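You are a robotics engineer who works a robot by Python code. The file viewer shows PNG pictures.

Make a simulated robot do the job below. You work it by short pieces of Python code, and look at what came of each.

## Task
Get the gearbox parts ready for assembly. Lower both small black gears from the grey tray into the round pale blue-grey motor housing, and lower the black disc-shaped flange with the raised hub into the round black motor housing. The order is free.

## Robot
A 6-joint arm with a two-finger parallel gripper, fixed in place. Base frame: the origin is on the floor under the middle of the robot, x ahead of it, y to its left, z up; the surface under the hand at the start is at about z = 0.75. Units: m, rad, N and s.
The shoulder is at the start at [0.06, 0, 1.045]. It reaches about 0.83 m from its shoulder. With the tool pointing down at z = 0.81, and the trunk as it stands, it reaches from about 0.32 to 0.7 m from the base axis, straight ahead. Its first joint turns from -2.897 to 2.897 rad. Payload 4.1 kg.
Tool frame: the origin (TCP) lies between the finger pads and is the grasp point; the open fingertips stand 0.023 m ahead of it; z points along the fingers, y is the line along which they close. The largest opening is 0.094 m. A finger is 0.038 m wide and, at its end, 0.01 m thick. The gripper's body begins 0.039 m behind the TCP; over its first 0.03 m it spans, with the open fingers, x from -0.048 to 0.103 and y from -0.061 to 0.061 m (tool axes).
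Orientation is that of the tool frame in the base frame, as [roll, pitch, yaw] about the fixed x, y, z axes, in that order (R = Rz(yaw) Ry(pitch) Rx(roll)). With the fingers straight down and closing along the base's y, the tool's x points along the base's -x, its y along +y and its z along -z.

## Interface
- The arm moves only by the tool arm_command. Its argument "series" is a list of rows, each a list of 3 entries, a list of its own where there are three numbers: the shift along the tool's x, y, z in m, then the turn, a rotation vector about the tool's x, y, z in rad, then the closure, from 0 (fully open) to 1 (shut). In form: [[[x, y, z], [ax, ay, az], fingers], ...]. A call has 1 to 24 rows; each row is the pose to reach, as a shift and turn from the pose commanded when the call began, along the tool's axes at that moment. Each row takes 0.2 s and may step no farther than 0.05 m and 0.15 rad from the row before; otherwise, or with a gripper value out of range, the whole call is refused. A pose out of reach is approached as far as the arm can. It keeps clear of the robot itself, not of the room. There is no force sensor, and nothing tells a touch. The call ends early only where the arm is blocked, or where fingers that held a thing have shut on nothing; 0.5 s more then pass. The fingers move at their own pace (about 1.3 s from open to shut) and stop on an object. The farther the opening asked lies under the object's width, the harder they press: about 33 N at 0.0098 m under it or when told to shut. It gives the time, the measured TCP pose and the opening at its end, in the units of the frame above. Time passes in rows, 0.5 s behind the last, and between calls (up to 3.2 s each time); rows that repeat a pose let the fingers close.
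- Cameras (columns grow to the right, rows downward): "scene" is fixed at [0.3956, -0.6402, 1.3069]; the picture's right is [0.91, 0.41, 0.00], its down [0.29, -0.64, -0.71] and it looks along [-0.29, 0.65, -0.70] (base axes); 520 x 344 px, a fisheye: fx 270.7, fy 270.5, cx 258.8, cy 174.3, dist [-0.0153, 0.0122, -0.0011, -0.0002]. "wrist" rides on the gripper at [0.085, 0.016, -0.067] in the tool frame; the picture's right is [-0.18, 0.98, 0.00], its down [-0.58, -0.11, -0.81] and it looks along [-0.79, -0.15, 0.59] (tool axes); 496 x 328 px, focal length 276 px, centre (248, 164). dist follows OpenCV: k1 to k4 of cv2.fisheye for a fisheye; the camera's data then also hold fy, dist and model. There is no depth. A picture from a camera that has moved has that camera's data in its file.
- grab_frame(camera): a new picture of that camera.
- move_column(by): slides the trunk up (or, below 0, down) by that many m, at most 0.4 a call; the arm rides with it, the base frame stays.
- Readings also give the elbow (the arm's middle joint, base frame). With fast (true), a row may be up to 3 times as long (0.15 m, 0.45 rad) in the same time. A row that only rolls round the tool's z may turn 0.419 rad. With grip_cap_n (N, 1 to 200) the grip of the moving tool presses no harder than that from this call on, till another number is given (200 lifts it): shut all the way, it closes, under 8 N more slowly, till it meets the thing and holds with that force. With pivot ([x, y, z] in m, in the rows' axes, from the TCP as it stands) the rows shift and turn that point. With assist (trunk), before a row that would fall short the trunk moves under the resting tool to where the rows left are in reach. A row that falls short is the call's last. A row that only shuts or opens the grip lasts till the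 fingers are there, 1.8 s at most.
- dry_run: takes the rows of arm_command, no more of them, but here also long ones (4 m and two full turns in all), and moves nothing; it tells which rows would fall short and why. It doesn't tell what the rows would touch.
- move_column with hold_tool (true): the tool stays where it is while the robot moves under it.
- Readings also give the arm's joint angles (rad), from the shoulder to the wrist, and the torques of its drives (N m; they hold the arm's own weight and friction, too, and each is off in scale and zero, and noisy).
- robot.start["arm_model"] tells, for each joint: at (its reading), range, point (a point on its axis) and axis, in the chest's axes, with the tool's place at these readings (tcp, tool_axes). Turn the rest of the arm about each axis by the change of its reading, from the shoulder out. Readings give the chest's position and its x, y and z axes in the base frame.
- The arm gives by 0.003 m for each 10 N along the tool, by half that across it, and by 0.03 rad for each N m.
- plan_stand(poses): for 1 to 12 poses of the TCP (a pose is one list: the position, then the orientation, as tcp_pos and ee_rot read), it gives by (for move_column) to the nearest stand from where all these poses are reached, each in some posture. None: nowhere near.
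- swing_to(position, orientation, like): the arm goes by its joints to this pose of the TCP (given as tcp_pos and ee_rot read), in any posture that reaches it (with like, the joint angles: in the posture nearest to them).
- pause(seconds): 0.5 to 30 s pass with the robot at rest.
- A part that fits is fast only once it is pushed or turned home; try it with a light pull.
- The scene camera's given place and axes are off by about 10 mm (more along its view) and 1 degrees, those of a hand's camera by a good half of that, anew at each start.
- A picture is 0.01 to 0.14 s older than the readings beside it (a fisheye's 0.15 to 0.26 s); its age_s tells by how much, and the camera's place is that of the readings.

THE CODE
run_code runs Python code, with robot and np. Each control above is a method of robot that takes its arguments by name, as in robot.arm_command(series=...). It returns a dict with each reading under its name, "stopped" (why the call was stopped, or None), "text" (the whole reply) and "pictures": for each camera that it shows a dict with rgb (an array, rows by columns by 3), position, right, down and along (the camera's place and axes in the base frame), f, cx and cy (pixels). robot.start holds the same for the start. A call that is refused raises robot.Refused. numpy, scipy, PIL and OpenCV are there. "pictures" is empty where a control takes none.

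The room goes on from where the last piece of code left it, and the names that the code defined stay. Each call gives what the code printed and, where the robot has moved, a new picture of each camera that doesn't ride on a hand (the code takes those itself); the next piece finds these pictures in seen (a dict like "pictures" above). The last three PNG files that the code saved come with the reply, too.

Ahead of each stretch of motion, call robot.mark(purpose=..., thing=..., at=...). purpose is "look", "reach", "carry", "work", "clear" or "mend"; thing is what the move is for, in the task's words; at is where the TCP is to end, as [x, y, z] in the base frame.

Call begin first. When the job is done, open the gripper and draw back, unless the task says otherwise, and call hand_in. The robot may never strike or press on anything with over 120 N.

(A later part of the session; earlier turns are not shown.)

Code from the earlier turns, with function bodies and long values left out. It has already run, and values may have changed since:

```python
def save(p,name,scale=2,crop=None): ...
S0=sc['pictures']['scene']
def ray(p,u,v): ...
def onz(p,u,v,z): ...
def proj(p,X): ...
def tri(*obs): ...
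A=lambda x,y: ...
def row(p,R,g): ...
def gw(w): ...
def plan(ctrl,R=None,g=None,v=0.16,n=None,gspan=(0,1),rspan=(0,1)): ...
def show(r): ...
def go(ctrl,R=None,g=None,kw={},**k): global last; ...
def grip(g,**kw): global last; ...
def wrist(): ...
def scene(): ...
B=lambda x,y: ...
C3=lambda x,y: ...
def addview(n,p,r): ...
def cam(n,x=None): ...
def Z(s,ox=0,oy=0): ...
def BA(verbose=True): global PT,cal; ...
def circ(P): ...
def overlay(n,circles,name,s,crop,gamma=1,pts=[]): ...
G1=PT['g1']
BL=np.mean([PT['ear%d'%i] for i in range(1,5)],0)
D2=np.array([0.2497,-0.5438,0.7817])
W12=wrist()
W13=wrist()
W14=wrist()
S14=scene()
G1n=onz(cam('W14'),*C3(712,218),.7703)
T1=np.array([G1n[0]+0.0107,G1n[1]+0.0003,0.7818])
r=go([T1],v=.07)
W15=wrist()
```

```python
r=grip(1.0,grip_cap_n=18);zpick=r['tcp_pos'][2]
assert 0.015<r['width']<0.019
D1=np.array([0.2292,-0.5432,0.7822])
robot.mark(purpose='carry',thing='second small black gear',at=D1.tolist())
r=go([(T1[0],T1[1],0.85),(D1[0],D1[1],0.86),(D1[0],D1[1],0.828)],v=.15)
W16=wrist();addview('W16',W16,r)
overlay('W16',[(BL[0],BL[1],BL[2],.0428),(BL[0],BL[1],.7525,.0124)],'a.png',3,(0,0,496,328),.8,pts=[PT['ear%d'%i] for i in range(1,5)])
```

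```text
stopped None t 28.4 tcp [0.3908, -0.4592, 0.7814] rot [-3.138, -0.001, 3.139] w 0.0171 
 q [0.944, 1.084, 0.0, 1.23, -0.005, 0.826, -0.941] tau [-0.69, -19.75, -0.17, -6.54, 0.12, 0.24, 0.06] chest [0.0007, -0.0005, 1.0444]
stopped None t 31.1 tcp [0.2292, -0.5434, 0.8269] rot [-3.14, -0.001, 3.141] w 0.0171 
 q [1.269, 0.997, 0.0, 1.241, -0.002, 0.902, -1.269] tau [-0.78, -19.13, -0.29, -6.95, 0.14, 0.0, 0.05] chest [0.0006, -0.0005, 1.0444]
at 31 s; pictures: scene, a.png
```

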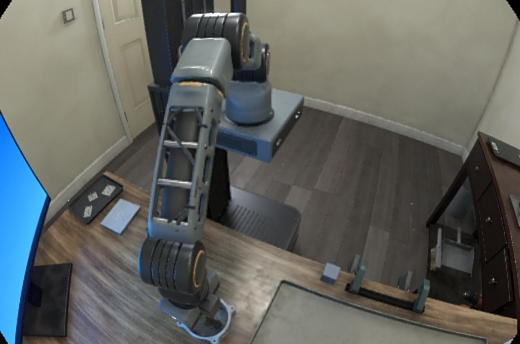

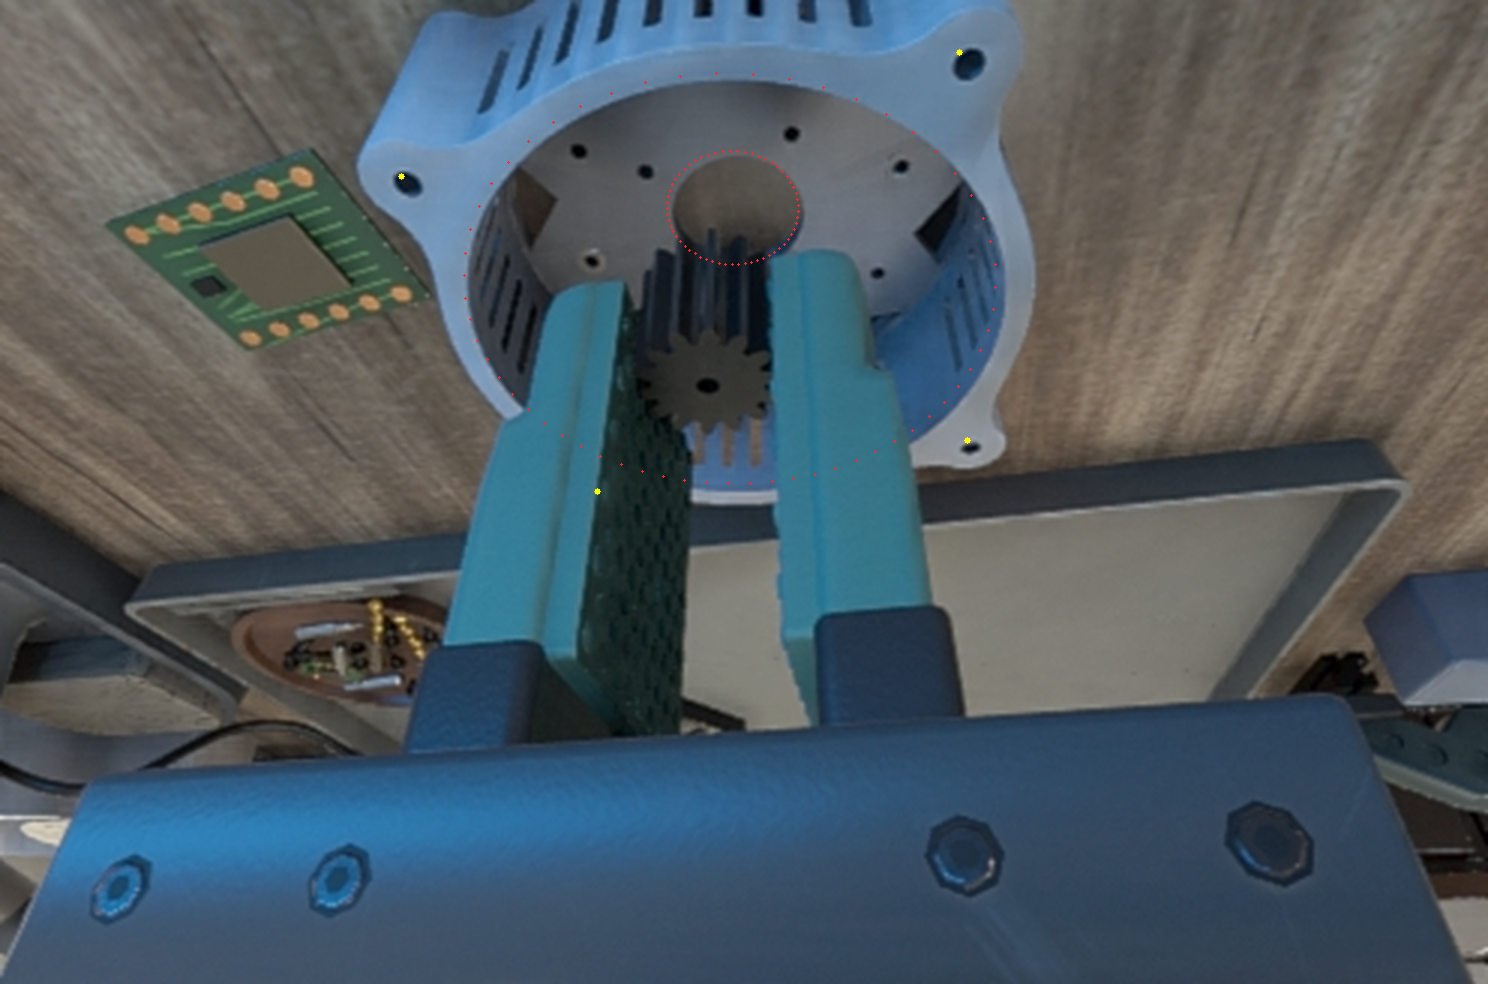

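```python
D1=np.array([0.2294,-0.5428,0.7824])
robot.mark(purpose='carry',thing='second small black gear',at=D1.tolist())
r=go([D1],v=.055)
W17=wrist();addview('W17',W17,r)
overlay('W17',[(BL[0],BL[1],BL[2],.0428),(BL[0],BL[1],.7525,.0124)],'a.png',3,(0,0,496,328),.7,pts=[PT['ear%d'%i] for i in range(1,5)])
```

```text
stopped None t 32.7 tcp [0.2287, -0.5429, 0.7829] rot [-3.14, -0.001, 3.141] w 0.0171 
 q [1.269, 1.093, 0.0, 1.21, -0.002, 0.84, -1.267] tau [-0.78, -19.36, -0.65, -6.18, 0.1, 0.09, 0.06] chest [0.0007, -0.0004, 1.0444]
at 33 s; pictures: scene, a.png
```

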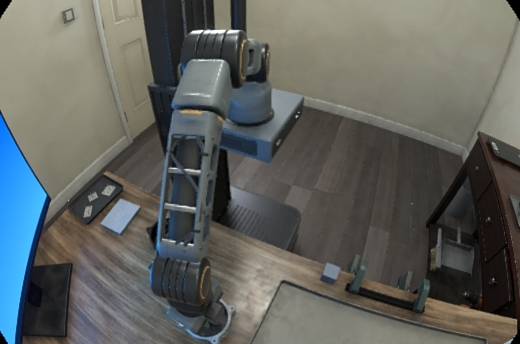

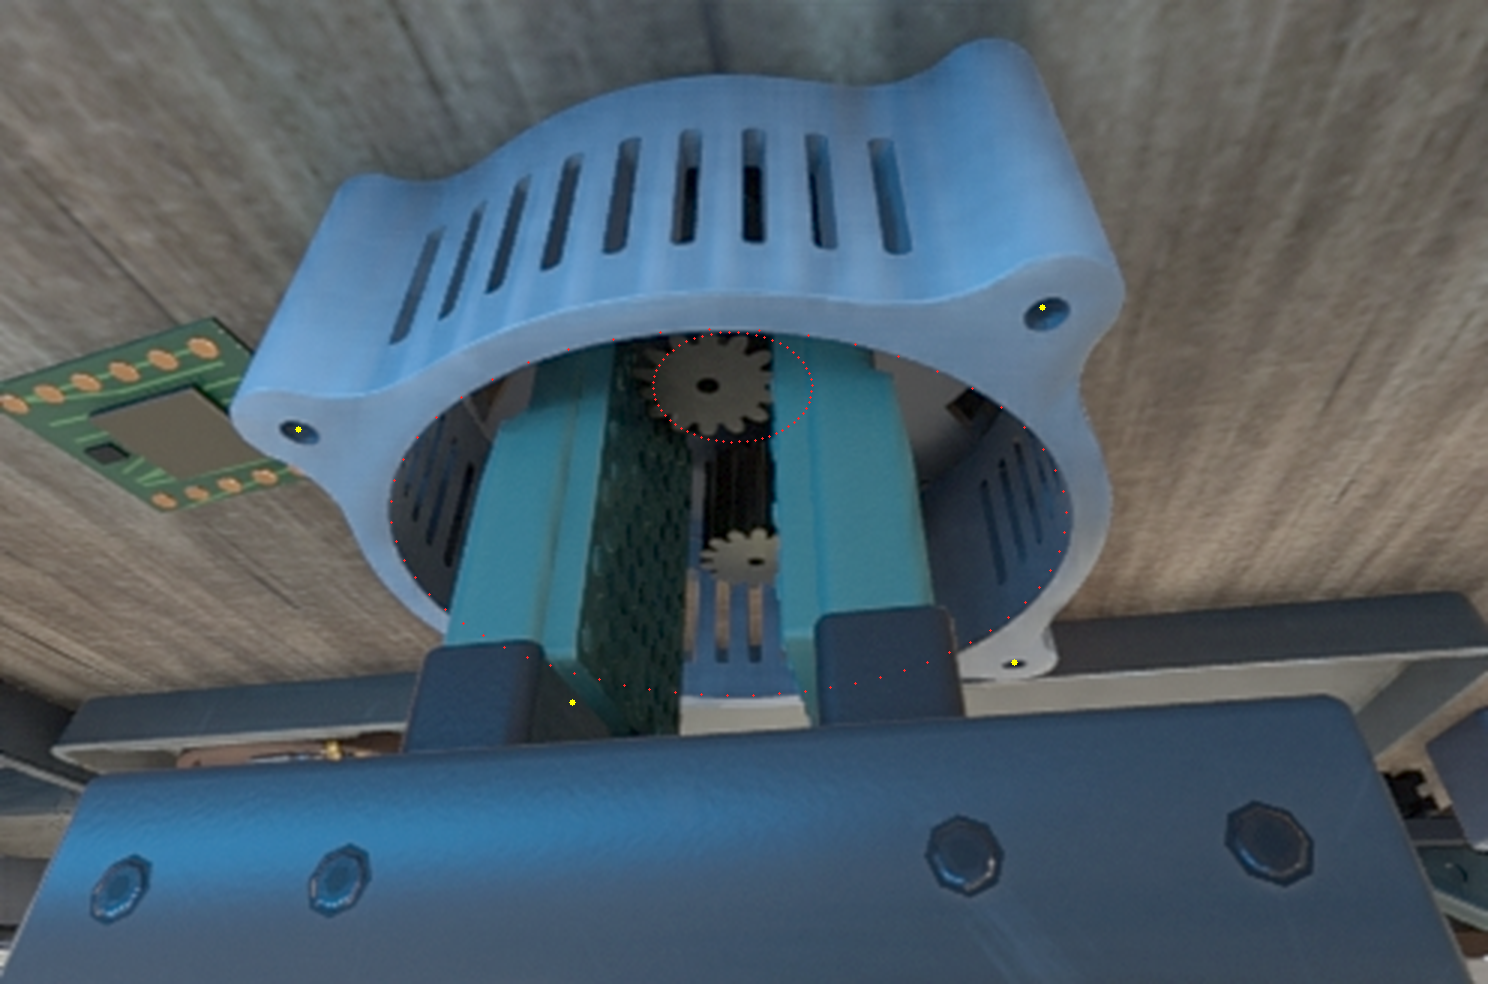

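```python
END=[0.125,-0.54,0.95]
robot.mark(purpose='clear',thing='second small black gear',at=END)
r=grip(gw(0.0245))
assert r['width']>0.021
r=go([(D1[0],D1[1],0.80),(D1[0],D1[1],0.88),END],g=0.0,gspan=(.35,.8),v=.15)
W18=wrist();S18=scene();addview('W18',W18,r);addview('S18',S18,r)
overlay('W18',[],'a.png',3,(0,0,496,328),.8)
overlay('S18',[],'b.png',8,(125,205,255,344),.7)
d=np.abs(S18['rgb'].astype(int)-S0['rgb']).clip(0,85).astype(np.uint8)*3
save({'rgb':d},'c.png',2.5)
F=Z(14,135,205);c=cam('S8')
print('flange screws',[onz(c,*F(*u),.7705) for u in[(362,461),(414,560),(540,547),(625,457),(565,353)]],'hub',onz(c,*F(468,390),.790))
```

```text
stopped None t 33.9 tcp [0.2286, -0.5428, 0.7826] rot [-3.14, -0.001, 3.141] w 0.0263 
 q [1.269, 1.093, 0.0, 1.21, -0.002, 0.838, -1.267] tau [-0.29, -19.71, 0.51, -6.82, 0.1, 0.06, 0.11] chest [0.0007, -0.0005, 1.0444]
stopped None t 36.5 tcp [0.1256, -0.5412, 0.9497] rot [-3.14, -0.001, 3.141] w 0.094 
 q [1.45, 0.712, 0.0, 1.361, -0.002, 1.065, -1.45] tau [-0.78, -18.24, -0.3, -7.06, 0.03, 0.05, 0.1] chest [0.0006, -0.0005, 1.0444]
flange screws [array([ 0.0375, -0.4301,  0.7705]), array([ 0.0583, -0.4418,  0.7705]), array([ 0.0765, -0.4287,  0.7705]), array([ 0.0791, -0.4064,  0.7705]), array([ 0.0567, -0.3936,  0.7705])] hub [ 0.0583 -0.4169  0.79  ]
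at 37 s; pictures: scene, a.png, b.png, c.png
```

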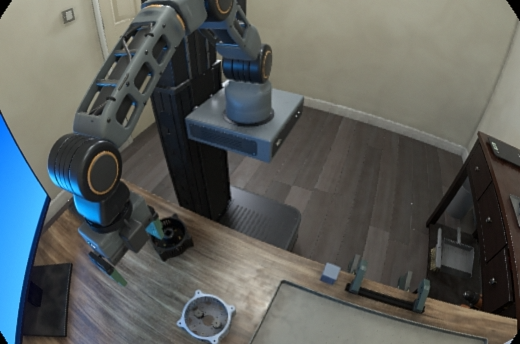

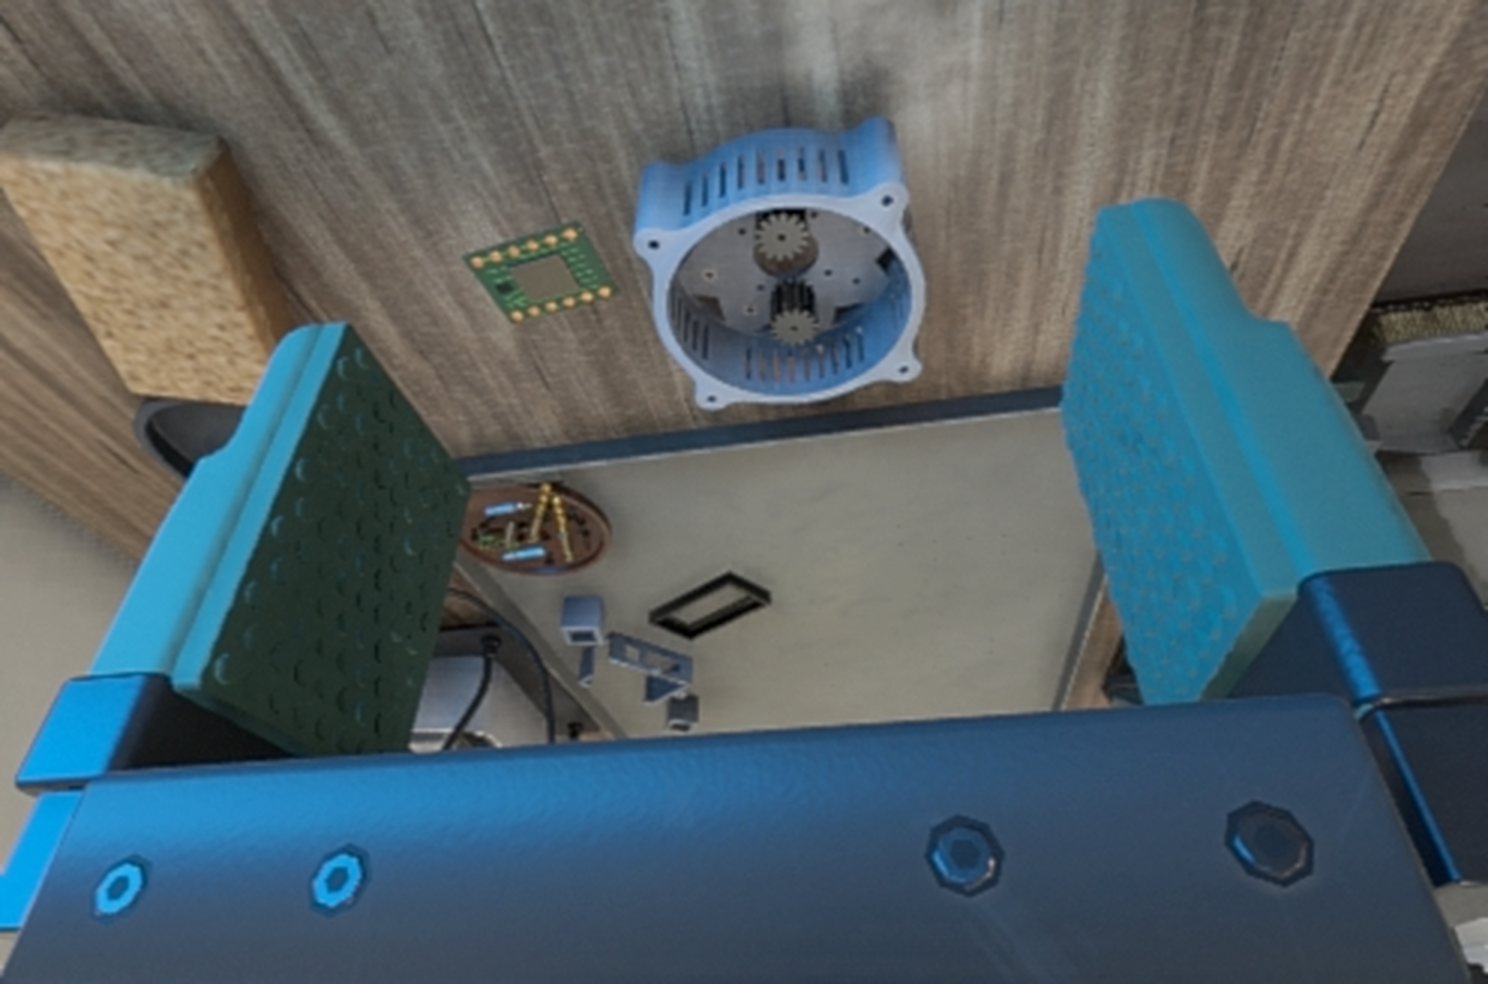

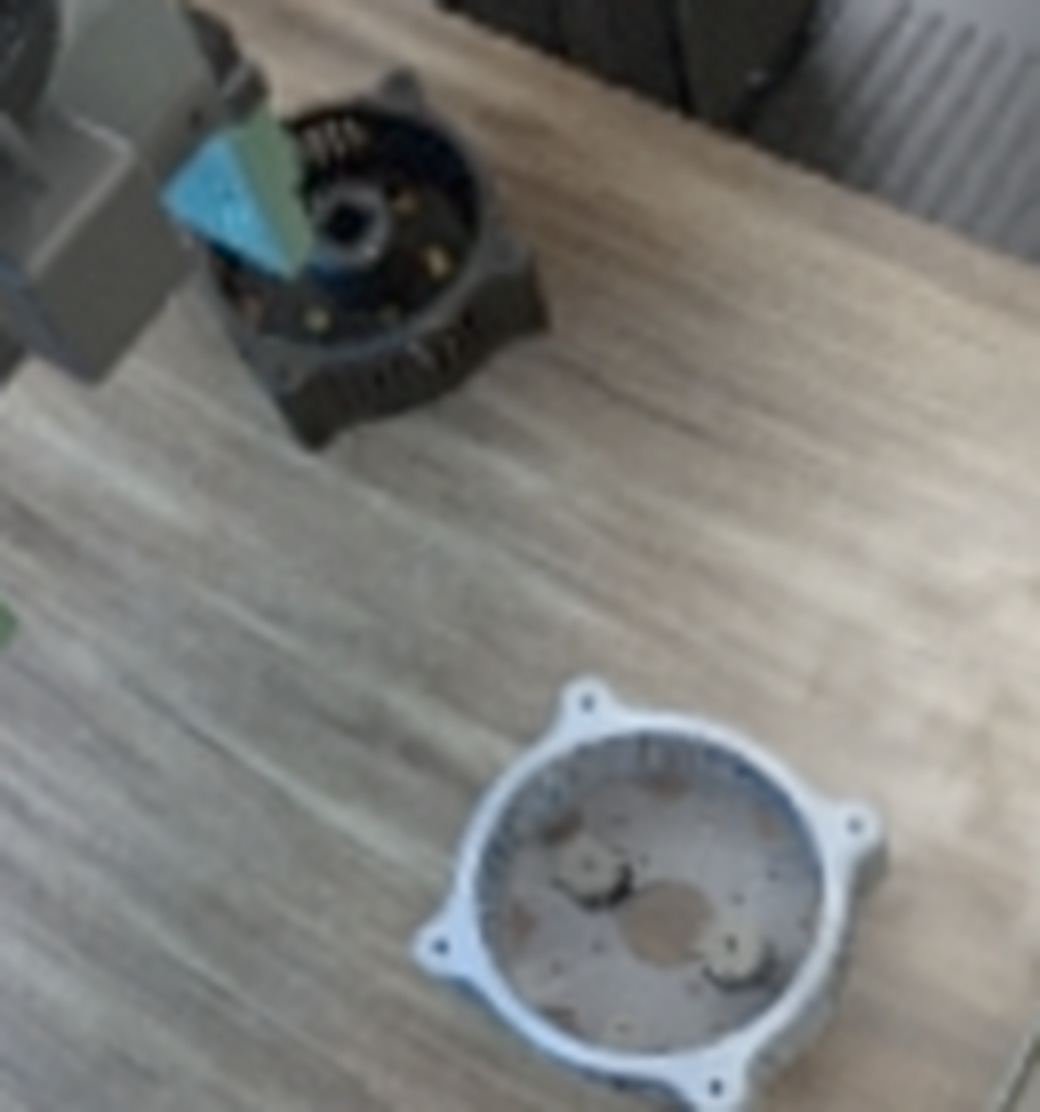

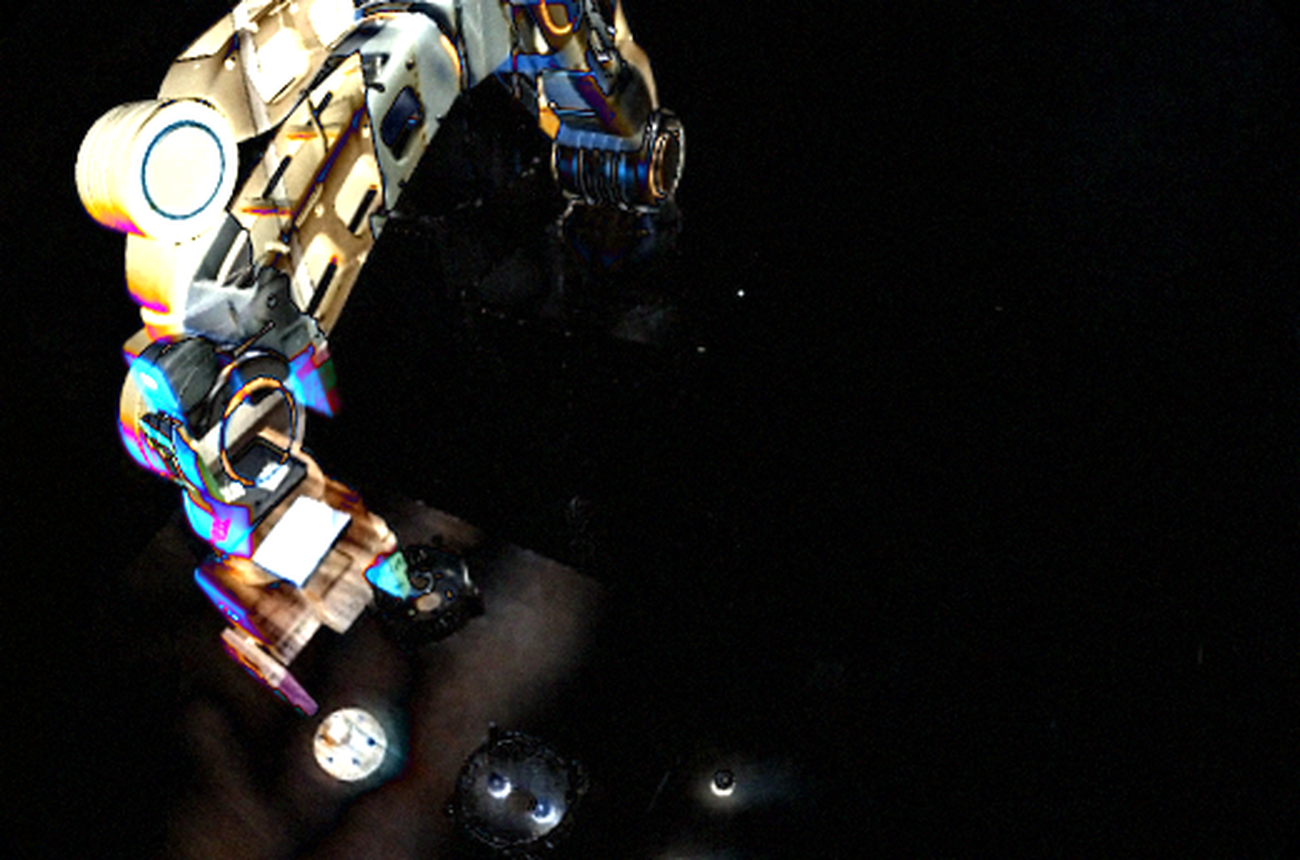

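Request:
hand_in()

```text
Handed in.
```

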